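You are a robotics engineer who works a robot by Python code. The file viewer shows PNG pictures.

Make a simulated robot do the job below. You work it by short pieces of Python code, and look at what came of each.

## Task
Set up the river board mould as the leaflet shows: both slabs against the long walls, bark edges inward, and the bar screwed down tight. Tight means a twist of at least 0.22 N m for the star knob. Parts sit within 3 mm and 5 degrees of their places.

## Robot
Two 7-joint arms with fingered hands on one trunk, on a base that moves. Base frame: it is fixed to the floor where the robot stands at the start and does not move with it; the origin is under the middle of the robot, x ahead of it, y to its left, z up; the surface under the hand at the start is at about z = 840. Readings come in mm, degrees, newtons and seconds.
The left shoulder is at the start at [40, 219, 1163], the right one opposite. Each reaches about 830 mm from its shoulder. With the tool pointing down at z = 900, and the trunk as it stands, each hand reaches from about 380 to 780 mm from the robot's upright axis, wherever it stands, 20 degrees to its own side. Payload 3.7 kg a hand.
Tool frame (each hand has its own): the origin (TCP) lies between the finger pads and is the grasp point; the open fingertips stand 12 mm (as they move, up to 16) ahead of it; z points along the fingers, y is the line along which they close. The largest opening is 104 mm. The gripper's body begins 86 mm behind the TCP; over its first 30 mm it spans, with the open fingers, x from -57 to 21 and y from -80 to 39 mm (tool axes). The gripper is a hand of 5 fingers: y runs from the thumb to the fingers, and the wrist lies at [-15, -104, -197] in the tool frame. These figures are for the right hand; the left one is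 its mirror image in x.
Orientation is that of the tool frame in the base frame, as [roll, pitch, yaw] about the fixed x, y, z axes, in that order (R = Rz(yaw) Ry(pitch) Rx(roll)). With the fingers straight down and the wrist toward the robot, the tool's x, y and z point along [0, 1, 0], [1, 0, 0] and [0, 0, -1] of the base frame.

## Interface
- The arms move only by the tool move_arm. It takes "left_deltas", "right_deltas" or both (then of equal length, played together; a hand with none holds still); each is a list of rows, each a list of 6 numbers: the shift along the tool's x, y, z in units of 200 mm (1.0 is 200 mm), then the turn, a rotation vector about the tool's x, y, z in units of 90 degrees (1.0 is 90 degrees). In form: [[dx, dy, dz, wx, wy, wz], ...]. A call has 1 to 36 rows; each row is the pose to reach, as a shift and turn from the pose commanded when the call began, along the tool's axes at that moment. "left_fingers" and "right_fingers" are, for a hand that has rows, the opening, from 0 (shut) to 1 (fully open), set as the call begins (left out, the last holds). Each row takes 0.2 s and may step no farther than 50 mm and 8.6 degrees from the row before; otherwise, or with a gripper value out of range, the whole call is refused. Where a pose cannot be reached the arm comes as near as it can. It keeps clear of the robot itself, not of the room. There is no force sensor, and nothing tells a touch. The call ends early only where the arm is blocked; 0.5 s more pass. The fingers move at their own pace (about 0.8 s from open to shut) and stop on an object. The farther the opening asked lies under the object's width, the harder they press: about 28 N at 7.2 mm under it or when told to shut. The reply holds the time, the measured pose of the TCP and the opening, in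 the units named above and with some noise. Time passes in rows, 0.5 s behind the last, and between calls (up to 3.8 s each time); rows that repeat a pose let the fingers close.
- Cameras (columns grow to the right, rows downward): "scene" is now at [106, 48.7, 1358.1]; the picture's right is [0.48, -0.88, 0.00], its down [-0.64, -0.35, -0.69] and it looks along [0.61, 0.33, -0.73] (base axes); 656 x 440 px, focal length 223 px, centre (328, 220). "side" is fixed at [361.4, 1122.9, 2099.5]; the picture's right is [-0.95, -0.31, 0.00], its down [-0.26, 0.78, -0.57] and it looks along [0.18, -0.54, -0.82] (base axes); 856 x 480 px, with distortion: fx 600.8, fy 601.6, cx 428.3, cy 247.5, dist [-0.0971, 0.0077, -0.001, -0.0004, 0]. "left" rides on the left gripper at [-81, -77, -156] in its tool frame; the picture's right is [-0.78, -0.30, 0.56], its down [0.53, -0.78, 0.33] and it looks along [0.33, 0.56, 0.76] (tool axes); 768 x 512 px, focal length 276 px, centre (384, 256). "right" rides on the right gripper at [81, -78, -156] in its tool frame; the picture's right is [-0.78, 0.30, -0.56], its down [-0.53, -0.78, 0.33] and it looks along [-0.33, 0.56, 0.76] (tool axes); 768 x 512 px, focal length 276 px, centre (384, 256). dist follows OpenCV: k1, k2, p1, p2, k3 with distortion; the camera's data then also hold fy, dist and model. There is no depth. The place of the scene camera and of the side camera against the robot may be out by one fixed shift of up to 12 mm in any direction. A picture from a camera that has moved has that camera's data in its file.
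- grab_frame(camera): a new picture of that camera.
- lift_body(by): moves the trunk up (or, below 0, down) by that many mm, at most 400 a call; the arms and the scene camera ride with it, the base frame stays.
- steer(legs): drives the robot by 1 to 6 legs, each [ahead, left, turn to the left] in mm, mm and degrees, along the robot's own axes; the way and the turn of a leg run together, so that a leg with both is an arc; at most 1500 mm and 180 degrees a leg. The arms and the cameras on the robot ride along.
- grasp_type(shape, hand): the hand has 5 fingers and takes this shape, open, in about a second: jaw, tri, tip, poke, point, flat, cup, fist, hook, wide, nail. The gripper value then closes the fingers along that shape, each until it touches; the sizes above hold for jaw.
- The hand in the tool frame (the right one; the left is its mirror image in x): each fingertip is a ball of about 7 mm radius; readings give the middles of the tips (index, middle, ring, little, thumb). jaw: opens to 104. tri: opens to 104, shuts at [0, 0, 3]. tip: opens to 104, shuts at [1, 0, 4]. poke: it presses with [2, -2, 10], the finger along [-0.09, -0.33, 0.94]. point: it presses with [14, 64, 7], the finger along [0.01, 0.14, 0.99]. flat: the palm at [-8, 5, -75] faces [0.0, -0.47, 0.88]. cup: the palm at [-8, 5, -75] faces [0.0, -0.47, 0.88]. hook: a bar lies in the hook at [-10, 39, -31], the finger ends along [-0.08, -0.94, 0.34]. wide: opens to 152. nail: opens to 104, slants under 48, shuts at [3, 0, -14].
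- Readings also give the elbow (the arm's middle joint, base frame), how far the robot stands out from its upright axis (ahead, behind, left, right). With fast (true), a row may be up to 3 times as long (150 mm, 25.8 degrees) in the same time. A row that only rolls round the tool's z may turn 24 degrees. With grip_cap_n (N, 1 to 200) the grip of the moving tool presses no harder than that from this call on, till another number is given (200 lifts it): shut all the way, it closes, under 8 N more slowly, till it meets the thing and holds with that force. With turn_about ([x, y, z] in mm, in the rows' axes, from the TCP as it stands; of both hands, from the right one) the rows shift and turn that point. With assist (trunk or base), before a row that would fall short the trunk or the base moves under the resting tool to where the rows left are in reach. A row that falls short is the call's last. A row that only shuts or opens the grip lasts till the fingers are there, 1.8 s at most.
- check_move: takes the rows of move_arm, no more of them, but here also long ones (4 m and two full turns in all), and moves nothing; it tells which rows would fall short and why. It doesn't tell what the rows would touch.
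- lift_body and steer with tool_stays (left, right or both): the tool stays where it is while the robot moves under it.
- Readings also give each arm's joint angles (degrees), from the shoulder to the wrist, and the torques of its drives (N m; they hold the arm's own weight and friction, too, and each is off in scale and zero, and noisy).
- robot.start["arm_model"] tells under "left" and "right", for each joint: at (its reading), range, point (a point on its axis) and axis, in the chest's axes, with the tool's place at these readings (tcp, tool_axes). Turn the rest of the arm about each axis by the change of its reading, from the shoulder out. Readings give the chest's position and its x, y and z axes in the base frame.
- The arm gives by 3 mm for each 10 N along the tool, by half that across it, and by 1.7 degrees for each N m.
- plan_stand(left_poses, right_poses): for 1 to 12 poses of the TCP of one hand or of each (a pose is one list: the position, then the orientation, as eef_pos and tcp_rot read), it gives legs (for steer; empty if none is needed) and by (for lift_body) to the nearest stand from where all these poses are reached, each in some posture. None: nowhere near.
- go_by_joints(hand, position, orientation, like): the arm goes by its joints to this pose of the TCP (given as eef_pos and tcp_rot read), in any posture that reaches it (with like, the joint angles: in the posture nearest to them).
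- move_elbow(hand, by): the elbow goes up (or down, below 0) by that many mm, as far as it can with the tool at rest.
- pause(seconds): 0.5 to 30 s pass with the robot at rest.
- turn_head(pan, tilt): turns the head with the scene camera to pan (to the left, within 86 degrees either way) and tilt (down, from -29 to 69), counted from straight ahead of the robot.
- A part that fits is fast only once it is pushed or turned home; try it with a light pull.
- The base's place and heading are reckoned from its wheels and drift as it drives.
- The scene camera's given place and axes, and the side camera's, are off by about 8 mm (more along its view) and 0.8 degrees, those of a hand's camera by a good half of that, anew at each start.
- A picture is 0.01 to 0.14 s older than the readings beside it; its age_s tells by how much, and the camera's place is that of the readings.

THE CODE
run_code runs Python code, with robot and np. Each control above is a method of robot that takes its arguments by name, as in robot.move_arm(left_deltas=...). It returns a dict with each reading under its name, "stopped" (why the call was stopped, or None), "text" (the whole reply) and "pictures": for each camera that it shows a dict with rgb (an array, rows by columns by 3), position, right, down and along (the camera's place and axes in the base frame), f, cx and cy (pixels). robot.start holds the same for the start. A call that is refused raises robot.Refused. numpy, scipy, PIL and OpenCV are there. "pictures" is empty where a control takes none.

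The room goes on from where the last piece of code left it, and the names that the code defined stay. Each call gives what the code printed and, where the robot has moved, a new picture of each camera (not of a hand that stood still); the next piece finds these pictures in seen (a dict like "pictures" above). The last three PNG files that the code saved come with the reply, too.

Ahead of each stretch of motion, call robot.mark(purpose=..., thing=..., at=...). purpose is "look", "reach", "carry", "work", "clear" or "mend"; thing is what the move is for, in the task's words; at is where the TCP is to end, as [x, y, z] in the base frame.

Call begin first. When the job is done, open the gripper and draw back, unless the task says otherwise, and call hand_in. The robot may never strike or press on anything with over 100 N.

Request:
begin()

```text
The code runs in /workdir/runs/start0.
time_s: 0.0
left_eef_pos: [412.8, 444.5, 1184.7]
left_tcp_rot: [-179.9, 0.1, 90.1]
left_opening: 103.4
left_shape: jaw
left_fingertips: [[-5.1, 57.9, 3.0], [10.9, 58.9, 3.6], [28.6, 60.1, 0.0], [43.1, 56.6, -19.0], [-0.2, -59.0, 1.4]]
left_joint angles: [4.1, 104.8, 25.3, 100.7, 100.7, -79.4, 17.1]
left_joint torques: [5.91, 10.54, 4.56, -1.48, -0.36, 0.71, 0.02]
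left_elbow: [48.9, 524.7, 1253.0]
right_eef_pos: [419.3, 78.4, 1157.5]
right_tcp_rot: [-179.9, 0.0, 90.1]
right_opening: 103.3
right_shape: jaw
right_fingertips: [[6.4, 58.3, 3.0], [-10.5, 58.6, 4.0], [-27.1, 59.1, -0.3], [-43.5, 57.0, -18.8], [-0.3, -58.7, 2.7]]
right_joint angles: [115.3, 5.2, -79.6, 96.7, -100.6, 100.4, -90.4]
right_joint torques: [15.06, 0.63, 6.14, -2.07, -0.88, 0.23, 0.07]
right_elbow: [327.4, -231.5, 1301.4]
trunk travel left (down, up): [-400.0, 71.0]
robot x, y, heading: [-0.5, 2.9, 0.2]
stands out: [496.0, 344.0, 594.0, 282.0]
chest position: [2.6, 2.2, 1162.8]
chest axes: [[1.0, 0.0, -0.0014], [0.0, 1.0, -0.0024], [0.0014, 0.0024, 1.0]]
head pan, tilt: [28.4, 46.4]
at 0 s; pictures: scene, right, left, side
```

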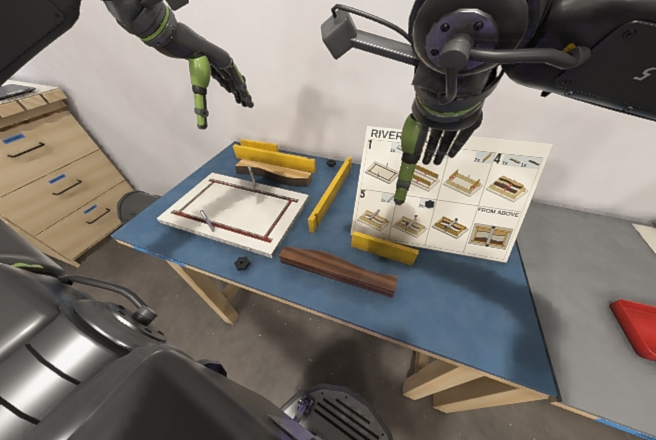

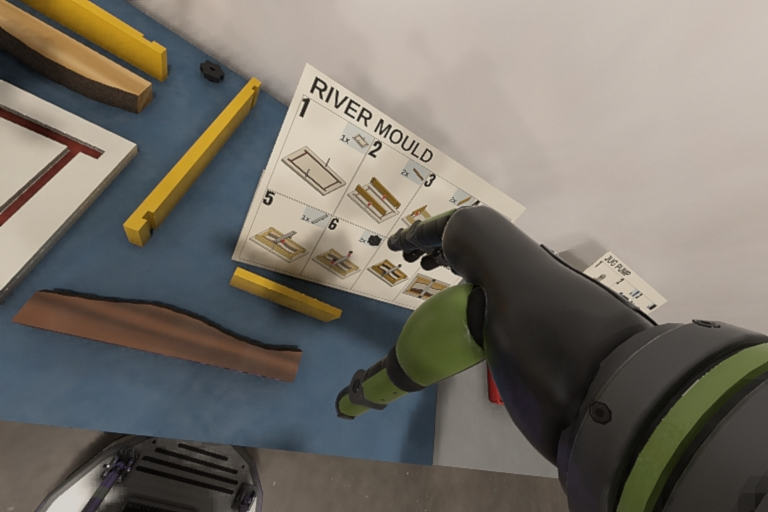

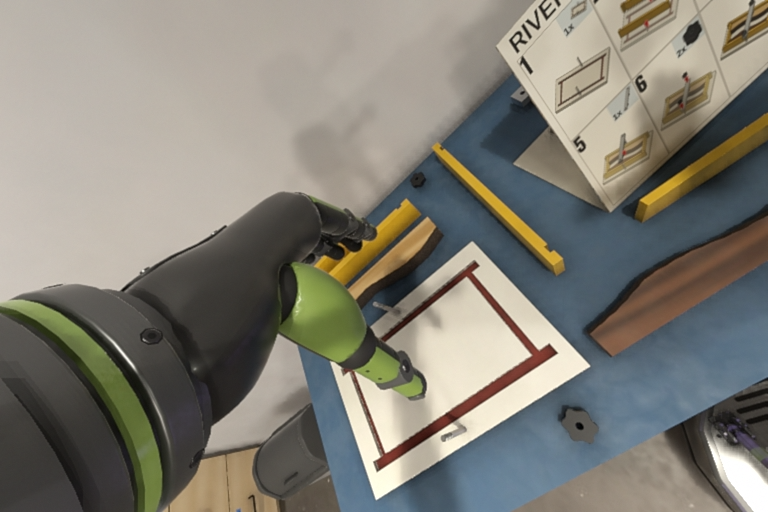

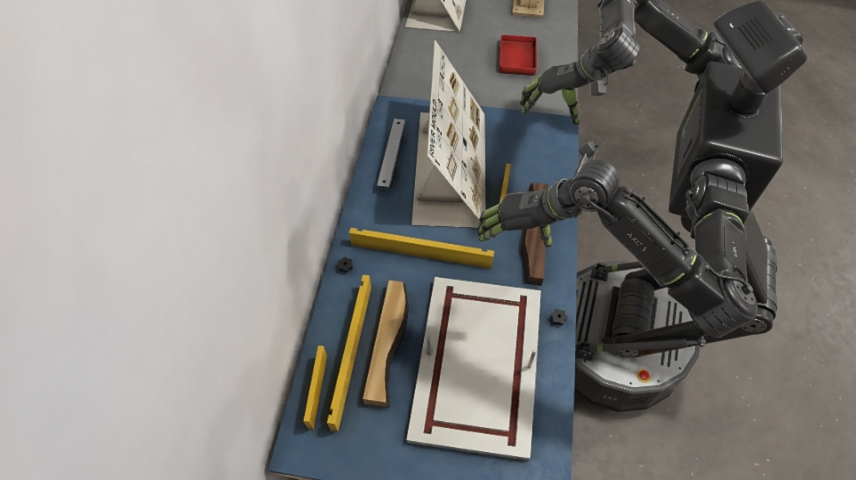

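```python
import numpy as np, cv2, json
from PIL import Image
S=robot.start
print(S.keys())
for k,v in S['pictures'].items():
    print(k,{a:(b if a!='rgb' else b.shape) for a,b in v.items()})
print(json.dumps(S['arm_model'],default=str))
def crop(p,box,s,name):
    im=Image.fromarray(p['rgb'] if isinstance(p,dict) else p).crop(box)
    im=im.resize((int(im.width*s),int(im.height*s)),Image.LANCZOS); im.save(name)
P=S['pictures']
crop(P['scene'],(340,115,560,275),5,'a.png')
crop(P['right'],(220,50,540,330),4,'b.png')
crop(P['left'],(480,0,768,220),4,'c.png')
```

```text
dict_keys(['stopped', 'text', 'time_s', 'left_eef_pos', 'left_tcp_rot', 'left_opening', 'left_shape', 'left_fingertips', 'left_joint angles', 'left_joint torques', 'left_elbow', 'right_eef_pos', 'right_tcp_rot', 'right_opening', 'right_shape', 'right_fingertips', 'right_joint angles', 'right_joint torques', 'right_elbow', 'trunk travel left (down, up)', 'robot x, y, heading', 'stands out', 'chest position', 'chest axes', 'head pan, tilt', 'pictures', 'arm_model'])
scene {'position': array([ 106. ,   48.7, 1358.1]), 'right': array([ 0.476 , -0.8794,  0.0014]), 'down': array([-0.6376, -0.3462, -0.6882]), 'along': array([ 0.6057,  0.3267, -0.7255]), 'f': 223.1, 'cx': 328.0, 'cy': 220.0, 'age_s': 0.029, 'rgb': (440, 656, 3)}
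right {'position': array([ 342.5,  159.6, 1313.3]), 'right': array([ 0.2953, -0.776 ,  0.5573]), 'down': array([-0.7779, -0.534 , -0.3312]), 'along': array([ 0.5547, -0.3358, -0.7614]), 'f': 276.2, 'cx': 384.0, 'cy': 256.0, 'age_s': 0.051, 'rgb': (512, 768, 3)}
left {'position': array([ 335.8,  364.4, 1341.2]), 'right': array([-0.2952, -0.7777, -0.5551]), 'down': array([-0.7773,  0.5333, -0.3338]), 'along': array([ 0.5556,  0.3329, -0.7619]), 'f': 276.2, 'cx': 384.0, 'cy': 256.0, 'age_s': 0.053, 'rgb': (512, 768, 3)}
side {'position': array([ 361.4, 1122.9, 2099.5]), 'right': array([-0.9497, -0.3132,  0.    ]), 'down': array([-0.2581,  0.7825, -0.5666]), 'along': array([ 0.1775, -0.5381, -0.824 ]), 'f': 600.8, 'cx': 428.3, 'cy': 247.5, 'fy': 601.6, 'dist': array([-0.0971,  0.0077, -0.001 , -0.0004,  0.    ]), 'model': 'radial', 'age_s': 0.038, 'rgb': (480, 856, 3)}
{"left": {"at": [4.06, 104.84, 25.3, 100.73, 100.67, -79.44, 17.08], "range": [[-66.0, 170.0], [-23.0, 147.0], [-147.0, 147.0], [2.0, 144.0], [-164.0, 164.0], [-115.0, 115.0], [-172.0, 172.0]], "point": [[38.4, 147.9, 1.0], [38.4, 216.4, 1.2], [36.6, 308.3, 25.7], [50.0, 520.6, 92.4], [133.5, 512.2, 138.7], [304.7, 454.7, 222.4], [337.9, 454.9, 178.6]], "axis": [[0.0, -1.0, -0.0024], [0.9974, -0.0002, 0.0721], [0.0185, -0.9661, -0.2576], [0.4892, 0.2335, -0.8403], [-0.8602, 0.2885, -0.4206], [-0.2323, -0.9558, -0.1805], [-0.604, -0.0037, 0.797]], "slides": [false, false, false, false, false, false, false], "tcp": [409.7, 440.6, 25.4], "tool_axes": [[-0.0019, 1.0, 0.0033], [1.0, 0.0018, 0.0027], [0.0027, 0.0033, -1.0]]}, "right": {"at": [115.34, 5.17, -79.56, 96.72, -100.64, 100.41, -90.41], "range": [[-66.0, 170.0], [-23.0, 147.0], [-147.0, 147.0], [2.0, 144.0], [-164.0, 164.0], [-115.0, 115.0], [-172.0, 172.0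]], "point": [[38.4, -153.4, 0.3], [38.4, -221.9, 0.1], [124.0, -230.5, 40.8], [323.8, -231.2, 139.7], [332.0, -138.6, 163.0], [311.5, 57.1, 193.4], [344.6, 57.3, 149.5]], "axis": [[0.0, -1.0, -0.0024], [0.4292, 0.0021, -0.9032], [0.8995, -0.0911, 0.4272], [-0.4368, -0.1825, 0.8808], [-0.1031, 0.9829, 0.1526], [-0.7976, 0.01, -0.6031], [0.6032, 0.0032, -0.7976]], "slides": [false, false, false, false, false, false, false], "tcp": [416.3, 72.9, -3.6], "tool_axes": [[0.0004, 1.0, 0.0042], [1.0, -0.0004, 0.0017], [0.0017, 0.0042, -1.0]]}}
at 0 s; pictures: a.png, b.png, c.png
```

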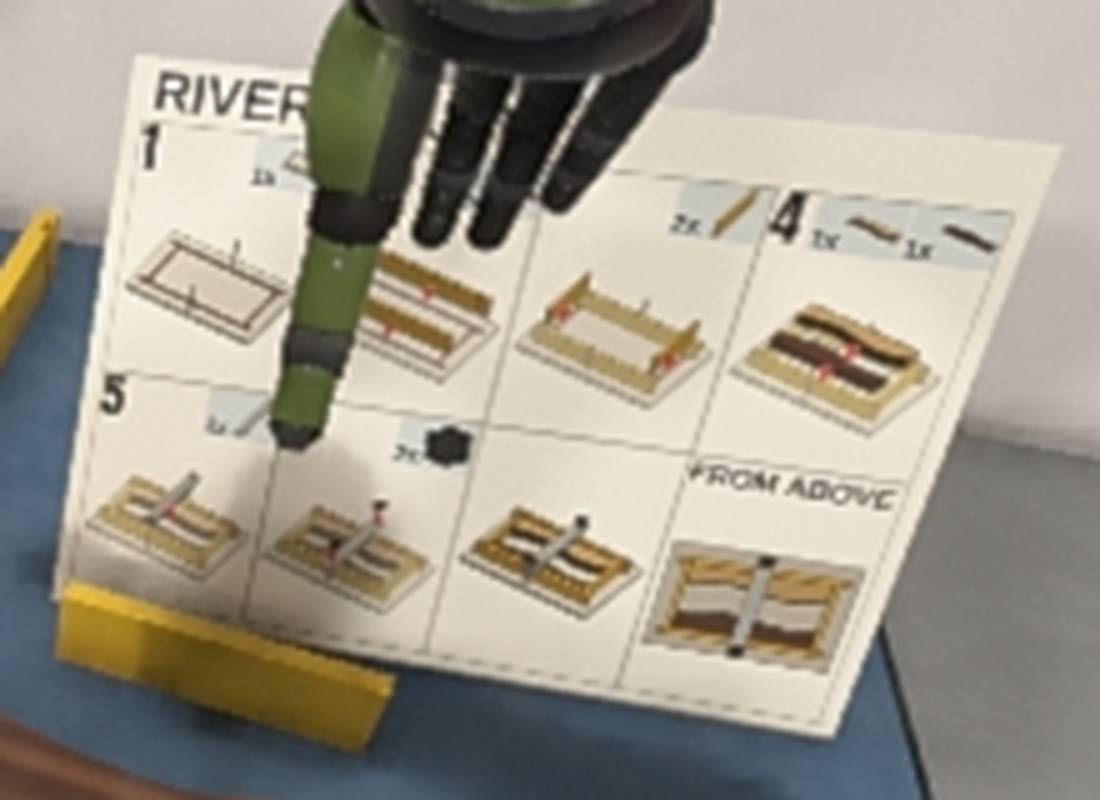

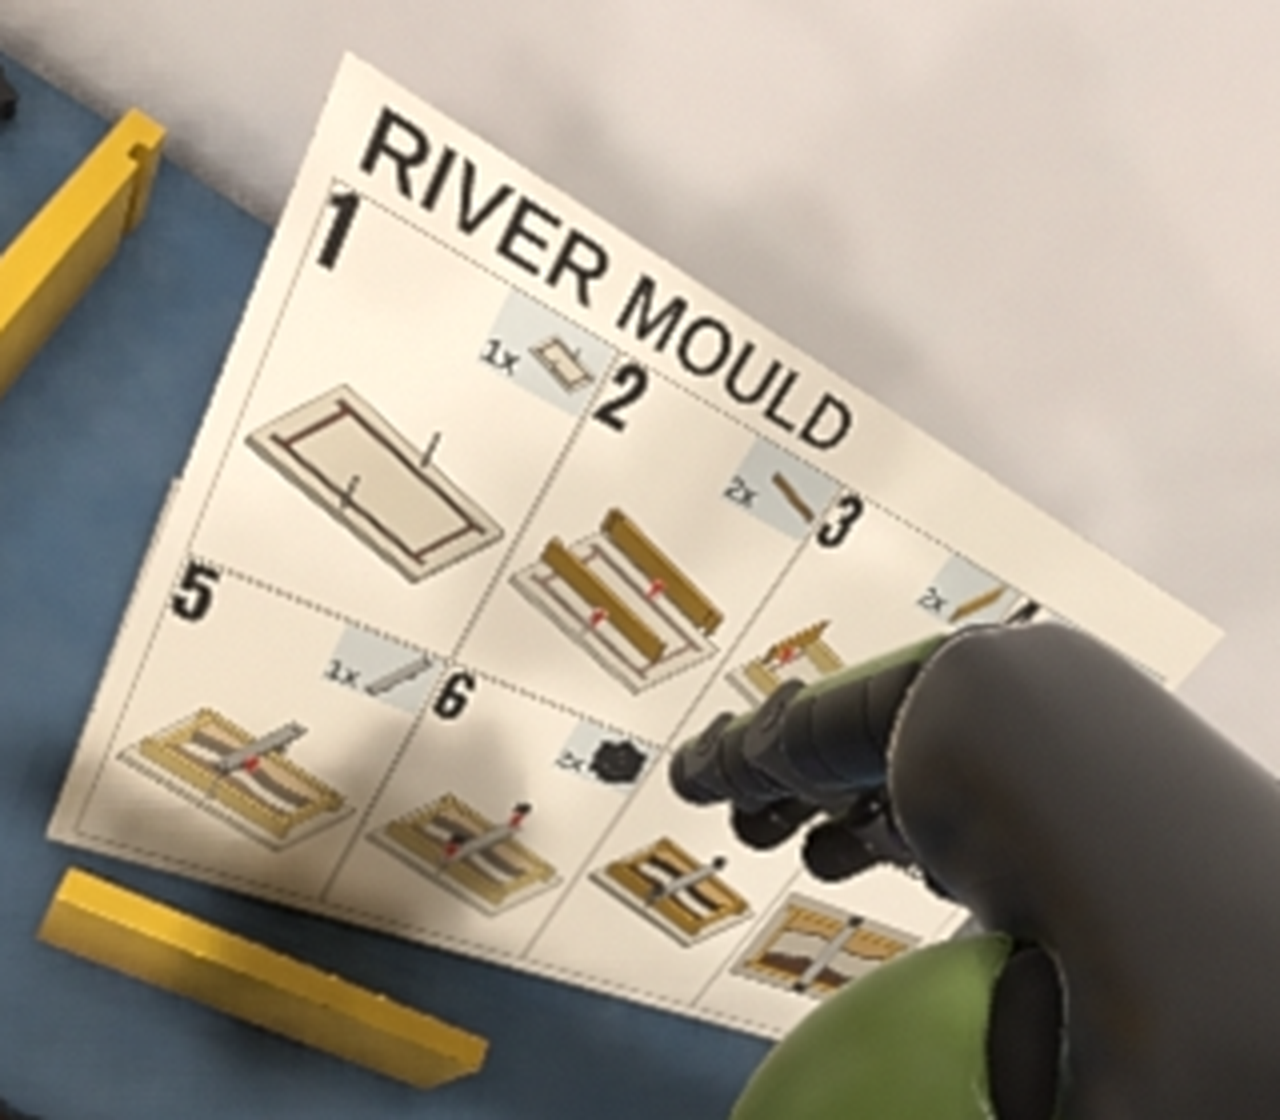

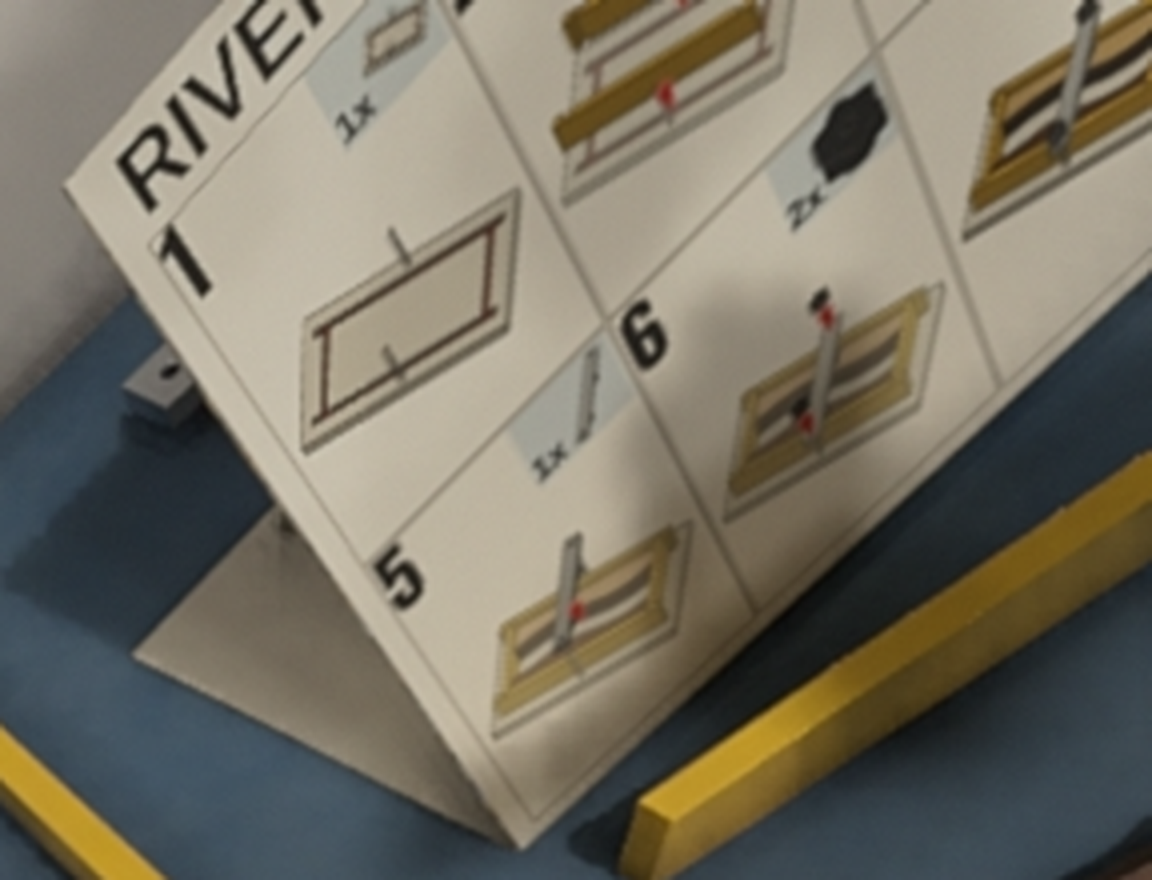

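```python
crop(P['side'],(260,200,600,480),4,'a.png')
crop(P['side'],(350,20,600,270),4,'b.png')
crop(P['left'],(290,120,690,512),3,'c.png')
```

```text
at 0 s; pictures: a.png, b.png, c.png
```

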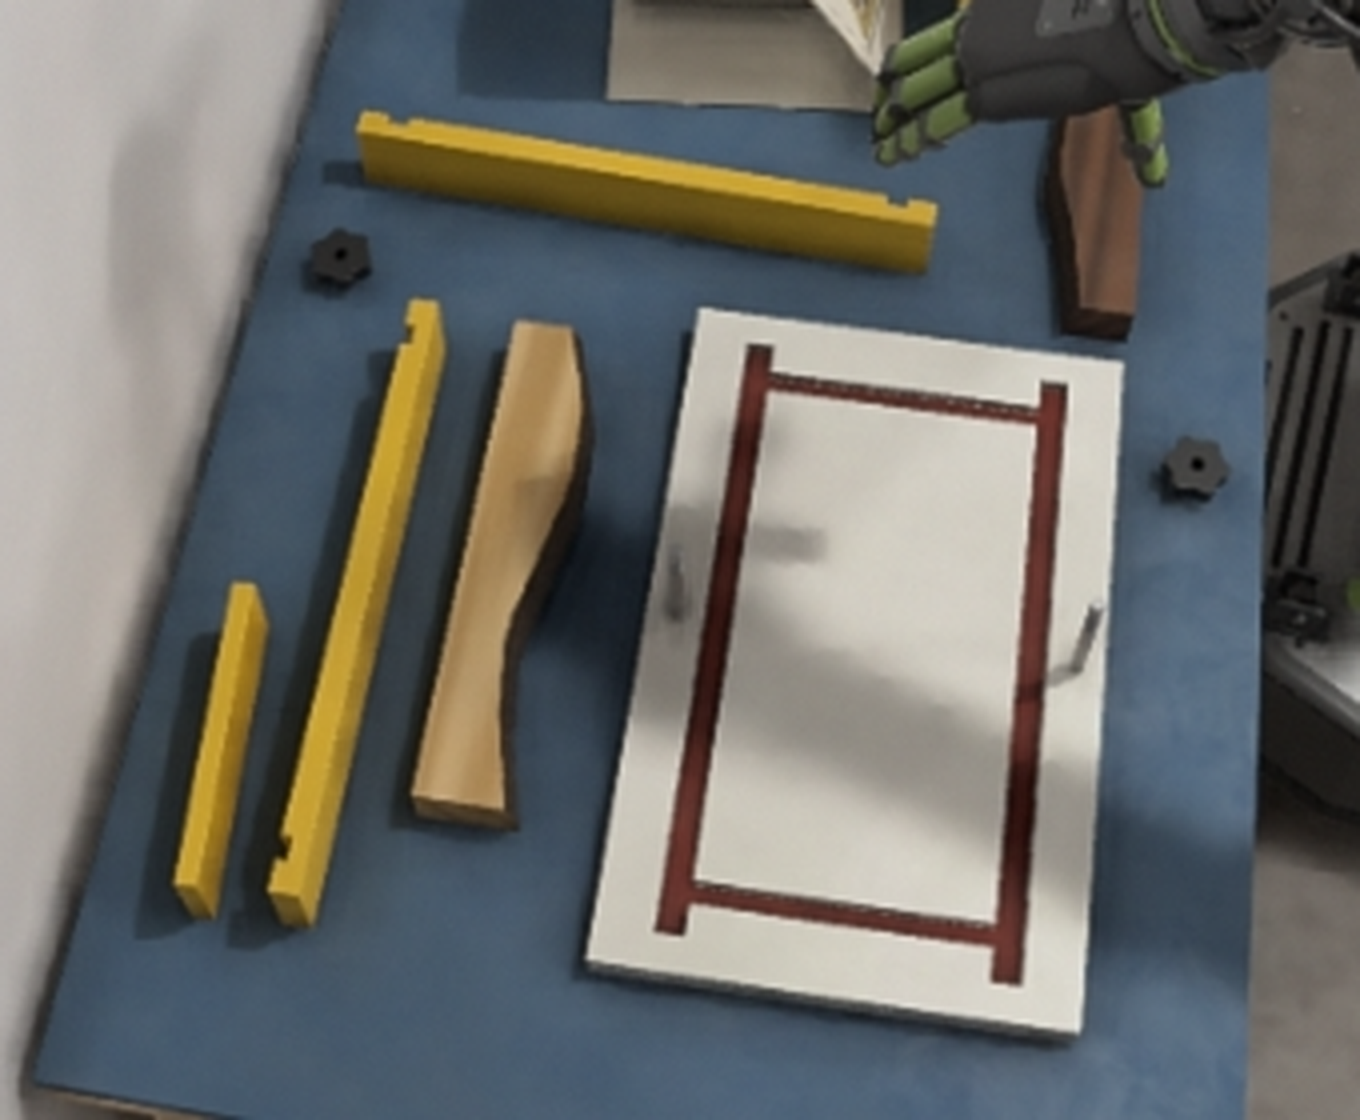

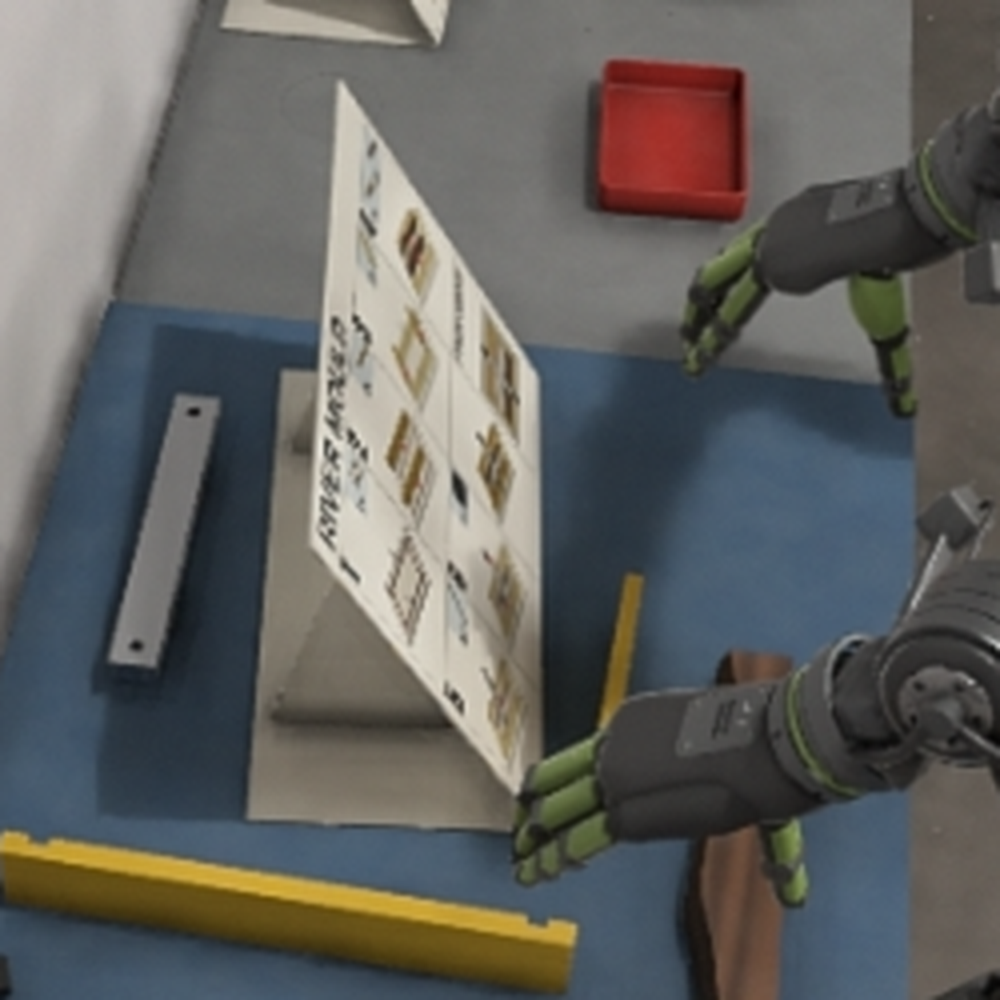

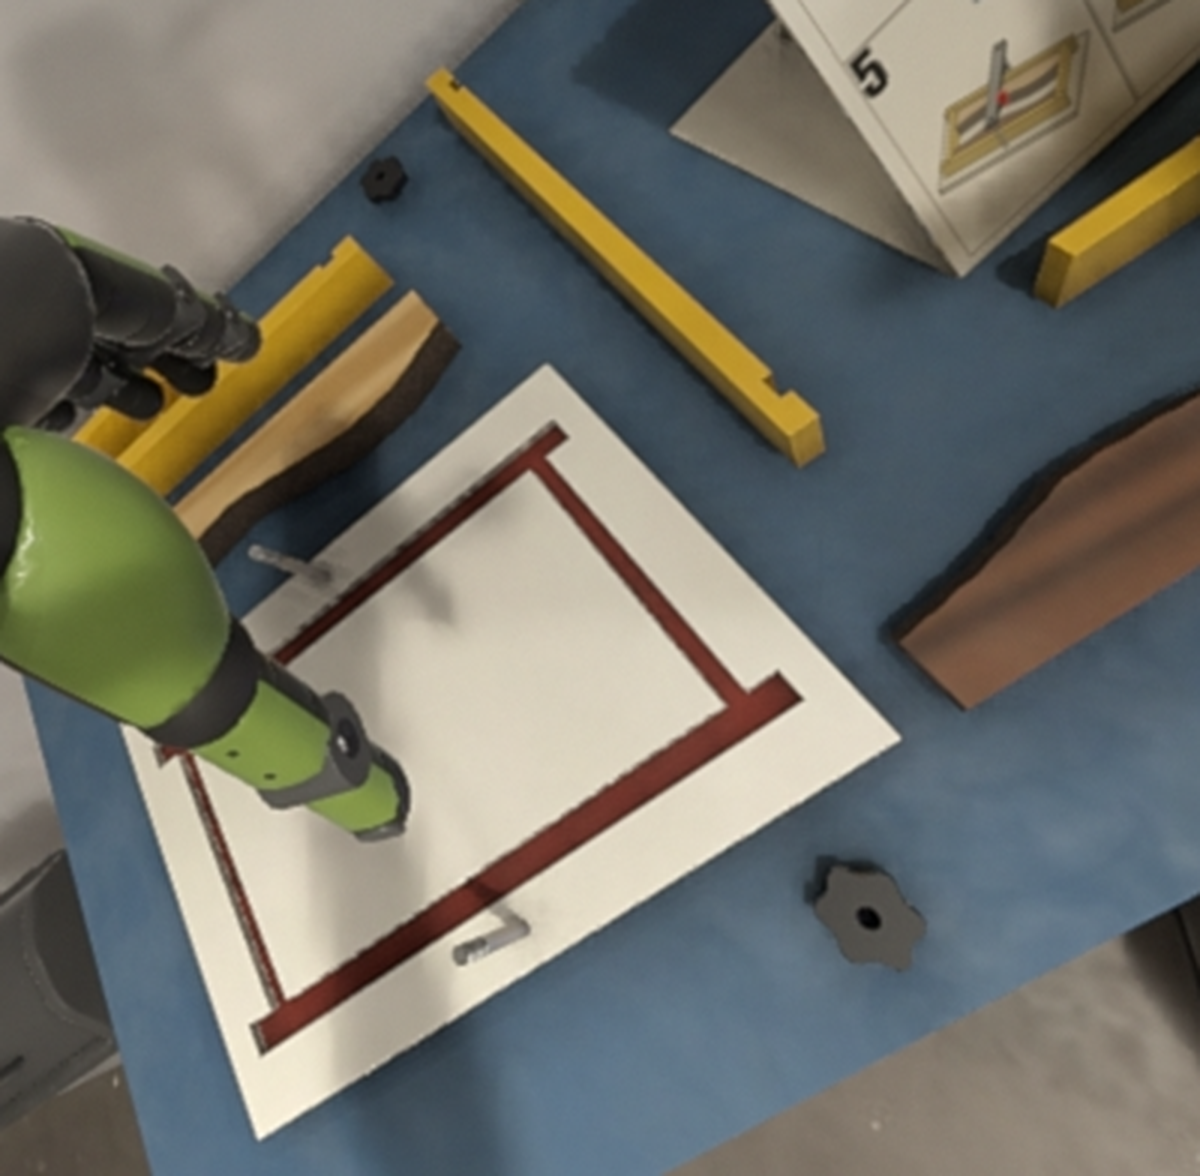

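```python
from scipy.spatial.transform import Rotation as Rot
from scipy.optimize import least_squares
np.set_printoptions(precision=1,suppress=True,linewidth=160)
def camR(c):
    R=np.array([c['right'],c['down'],c['along']],float)
    u,s,vt=np.linalg.svd(R); return u@vt
def Kof(c): return np.array([[c['f'],0,c['cx']],[0,c.get('fy',c['f']),c['cy']],[0,0,1.]])
def proj(c,X):
    X=np.atleast_2d(np.array(X,float)); Y=(X-c['position'])@camR(c).T
    x=Y[:,0]/Y[:,2]; y=Y[:,1]/Y[:,2]
    if c.get('dist') is not None:
        k1,k2,p1,p2,k3=c['dist']; r2=x*x+y*y; g=1+k1*r2+k2*r2**2+k3*r2**3
        x,y=x*g+2*p1*x*y+p2*(r2+2*x*x), y*g+p1*(r2+2*y*y)+2*p2*x*y
    return np.stack([x*c['f']+c['cx'],y*c.get('fy',c['f'])+c['cy']],1)
def ray(c,uv):
    uv=np.array(uv,float).reshape(-1,1,2)
    d=c.get('dist'); 
    n=cv2.undistortPoints(uv,Kof(c),np.array(d,float) if d is not None else None).reshape(-1,2)
    v=np.c_[n,np.ones(len(n))]@camR(c); return v/np.linalg.norm(v,axis=1,keepdims=True)
def bp(c,uv,z):
    v=ray(c,uv); t=(z-c['position'][2])/v[:,2]; return np.squeeze(c['position']+v*t[:,None])
def tri(obs):
    A=np.zeros((3,3));b=np.zeros(3)
    for c,uv in obs:
        v=ray(c,uv)[0]; M=np.eye(3)-np.outer(v,v); A+=M;b+=M@c['position']
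    X=np.linalg.solve(A,b)
    return X,[np.round(proj(c,X)[0]-uv,1) for c,uv in obs]
def ortho(c,z,xr,yr,s=2):
    # top view: up = +x, left = +y
    xs=np.arange(xr[1],xr[0],-1/s); ys=np.arange(yr[1],yr[0],-1/s)
    Yg,Xg=np.meshgrid(ys,xs); pts=np.stack([Xg.ravel(),Yg.ravel(),np.full(Xg.size,z)],1)
    uv=proj(c,pts).astype(np.float32)
    dep=(pts-c['position'])@camR(c)[2]; uv[dep<=1]=-10
    return cv2.remap(c['rgb'],uv[:,0].reshape(Xg.shape)-0.5,uv[:,1].reshape(Xg.shape)-0.5,cv2.INTER_CUBIC)
def grid(im,xr,yr,s,st=50):
    im=im.copy()
    for x in range(int(np.ceil(xr[0]/st)*st),int(xr[1]),st):
        r=int((xr[1]-x)*s); ov=im.copy(); cv2.line(ov,(0,r),(im.shape[1],r),(0,255,0),1); im=cv2.addWeighted(ov,.35,im,.65,0); cv2.putText(im,str(x),(2,r-2),0,.4,(0,255,0),1)
    for y in range(int(np.ceil(yr[0]/st)*st),int(yr[1]),st):
        r=int((yr[1]-y)*s); ov=im.copy(); cv2.line(ov,(r,0),(r,im.shape[0]),(0,255,0),1); im=cv2.addWeighted(ov,.35,im,.65,0); cv2.putText(im,str(y),(r+2,12),0,.4,(0,255,0),1)
    return im
xr=(200,900);yr=(-250,900)
for k,n in zip(['side','left','scene'],'abc'):
    Image.fromarray(grid(ortho(P[k],840,xr,yr,1.2),xr,yr,1.2)).save(n+'.png')
```

```text
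at 0 s; pictures: a.png, b.png, c.png
```

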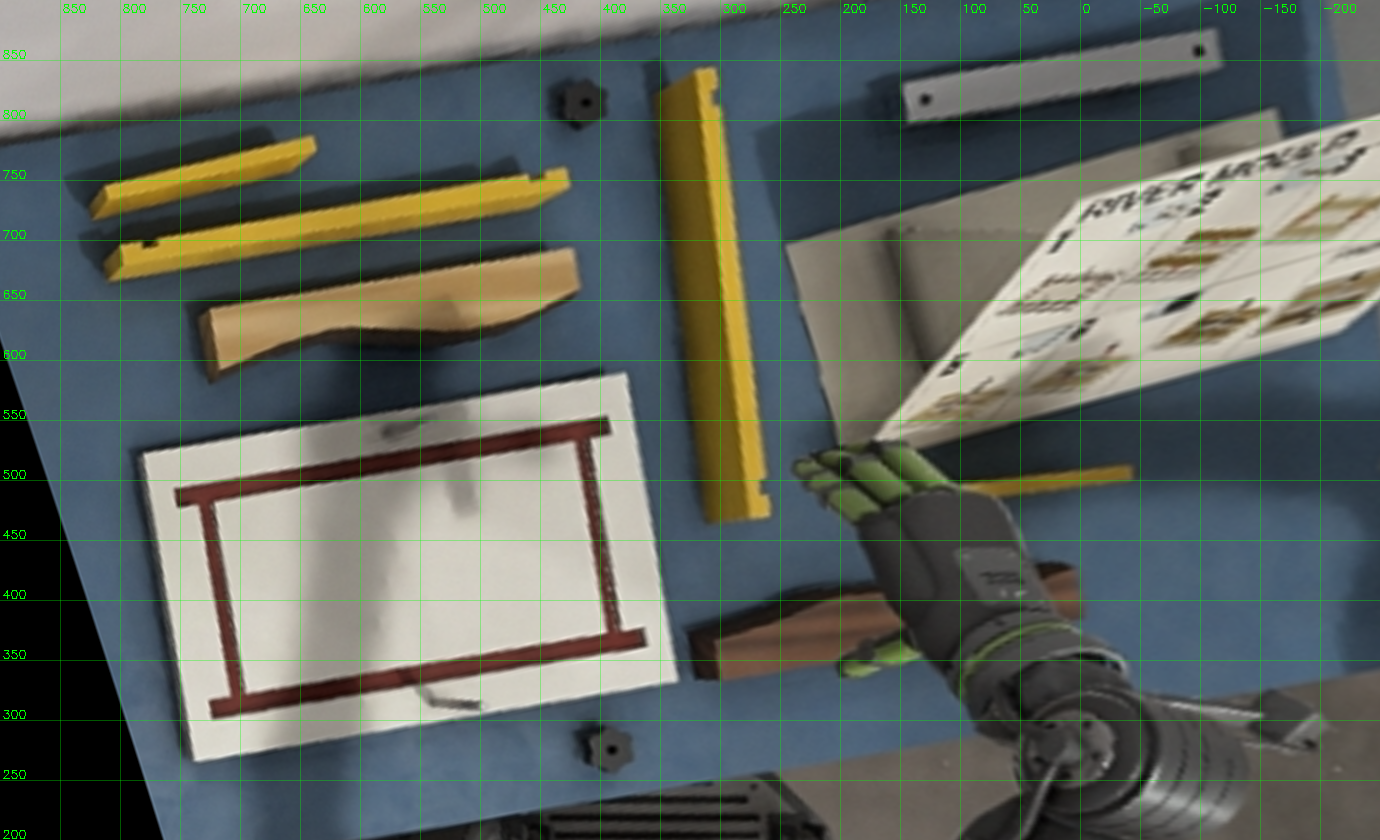

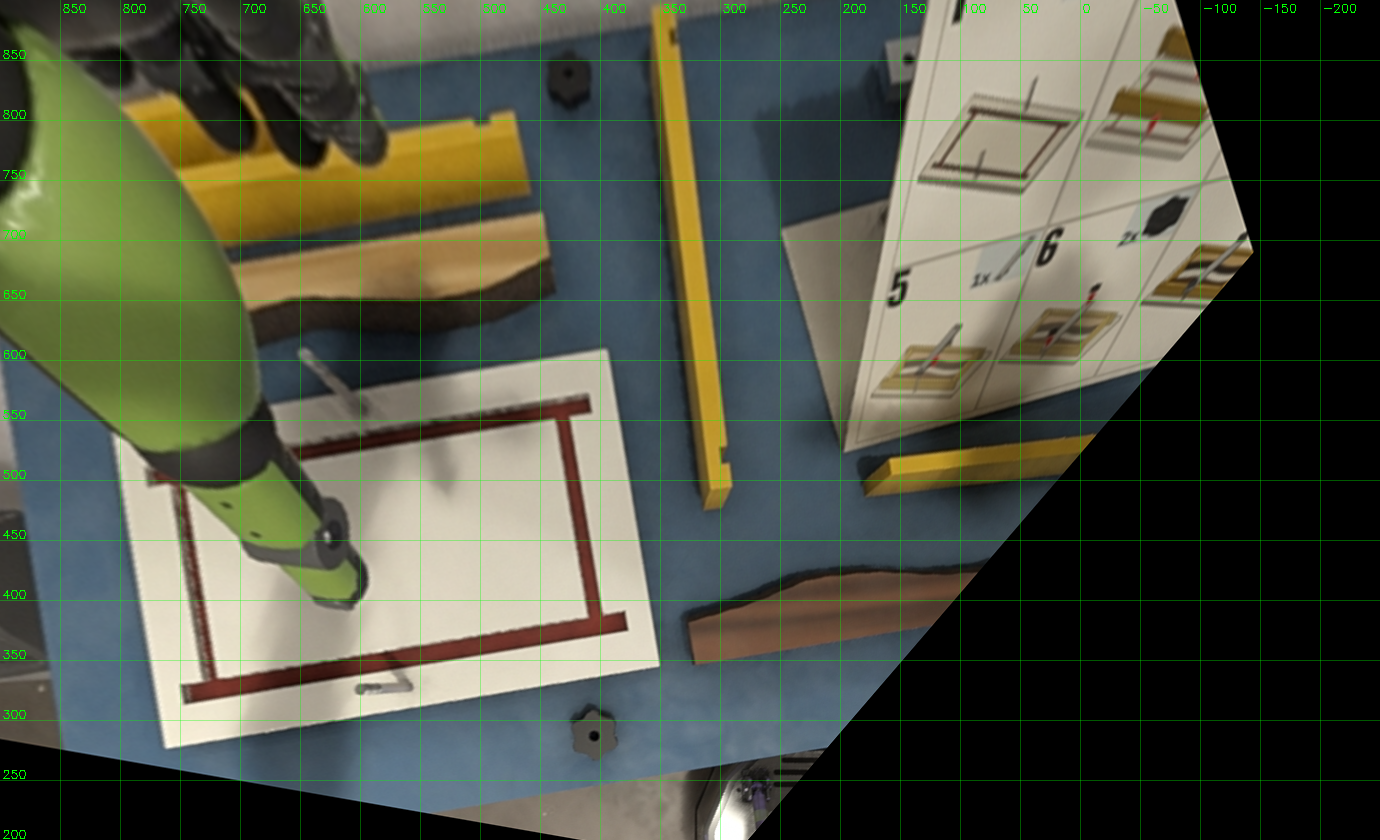

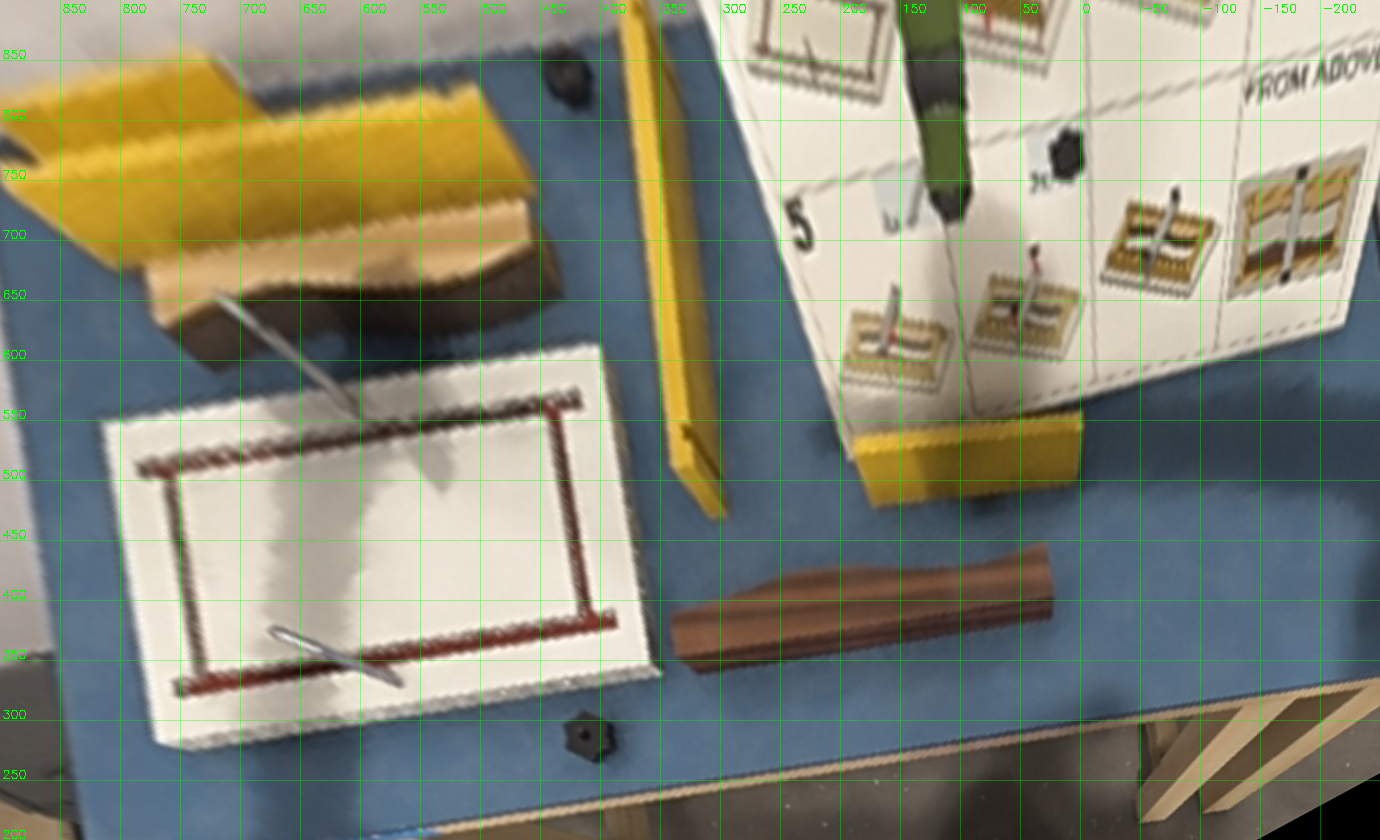

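```python
def avg(cam,n=6):
    fr=[robot.grab_frame(camera=cam) for i in range(n)]
    ps=[f['pictures'][cam] for f in fr]
    c=dict(ps[0]); c['rgb']=np.mean([p['rgb'].astype(float) for p in ps],0).round().astype(np.uint8)
    for k in ['position','right','down','along']: c[k]=np.mean([p[k] for p in ps],0)
    c['r']=fr[-1]; c['frs']=[{k:v for k,v in f.items() if k not in('pictures','text')} for f in fr]
    return c
P0={k:avg(k) for k in ['scene','side','left','right']}
print(P0['left']['r'].keys()); print(P0['left']['r']['text'])
print([ (P0[k]['position']) for k in P0])
crop(P0['scene'],(140,125,380,295),6,'a.png')
crop(P0['right'],(0,0,360,400),3,'b.png')
crop(P0['scene'],(260,215,440,315),7,'c.png')
```

```text
dict_keys(['stopped', 'text', 'taken', 'pictures'])
taken
[array([ 106. ,   48.7, 1358.1]), array([ 361.4, 1122.9, 2099.5]), array([ 335.8,  364.4, 1341.2]), array([ 342.5,  159.6, 1313.3])]
at 0 s; pictures: a.png, b.png, c.png
```

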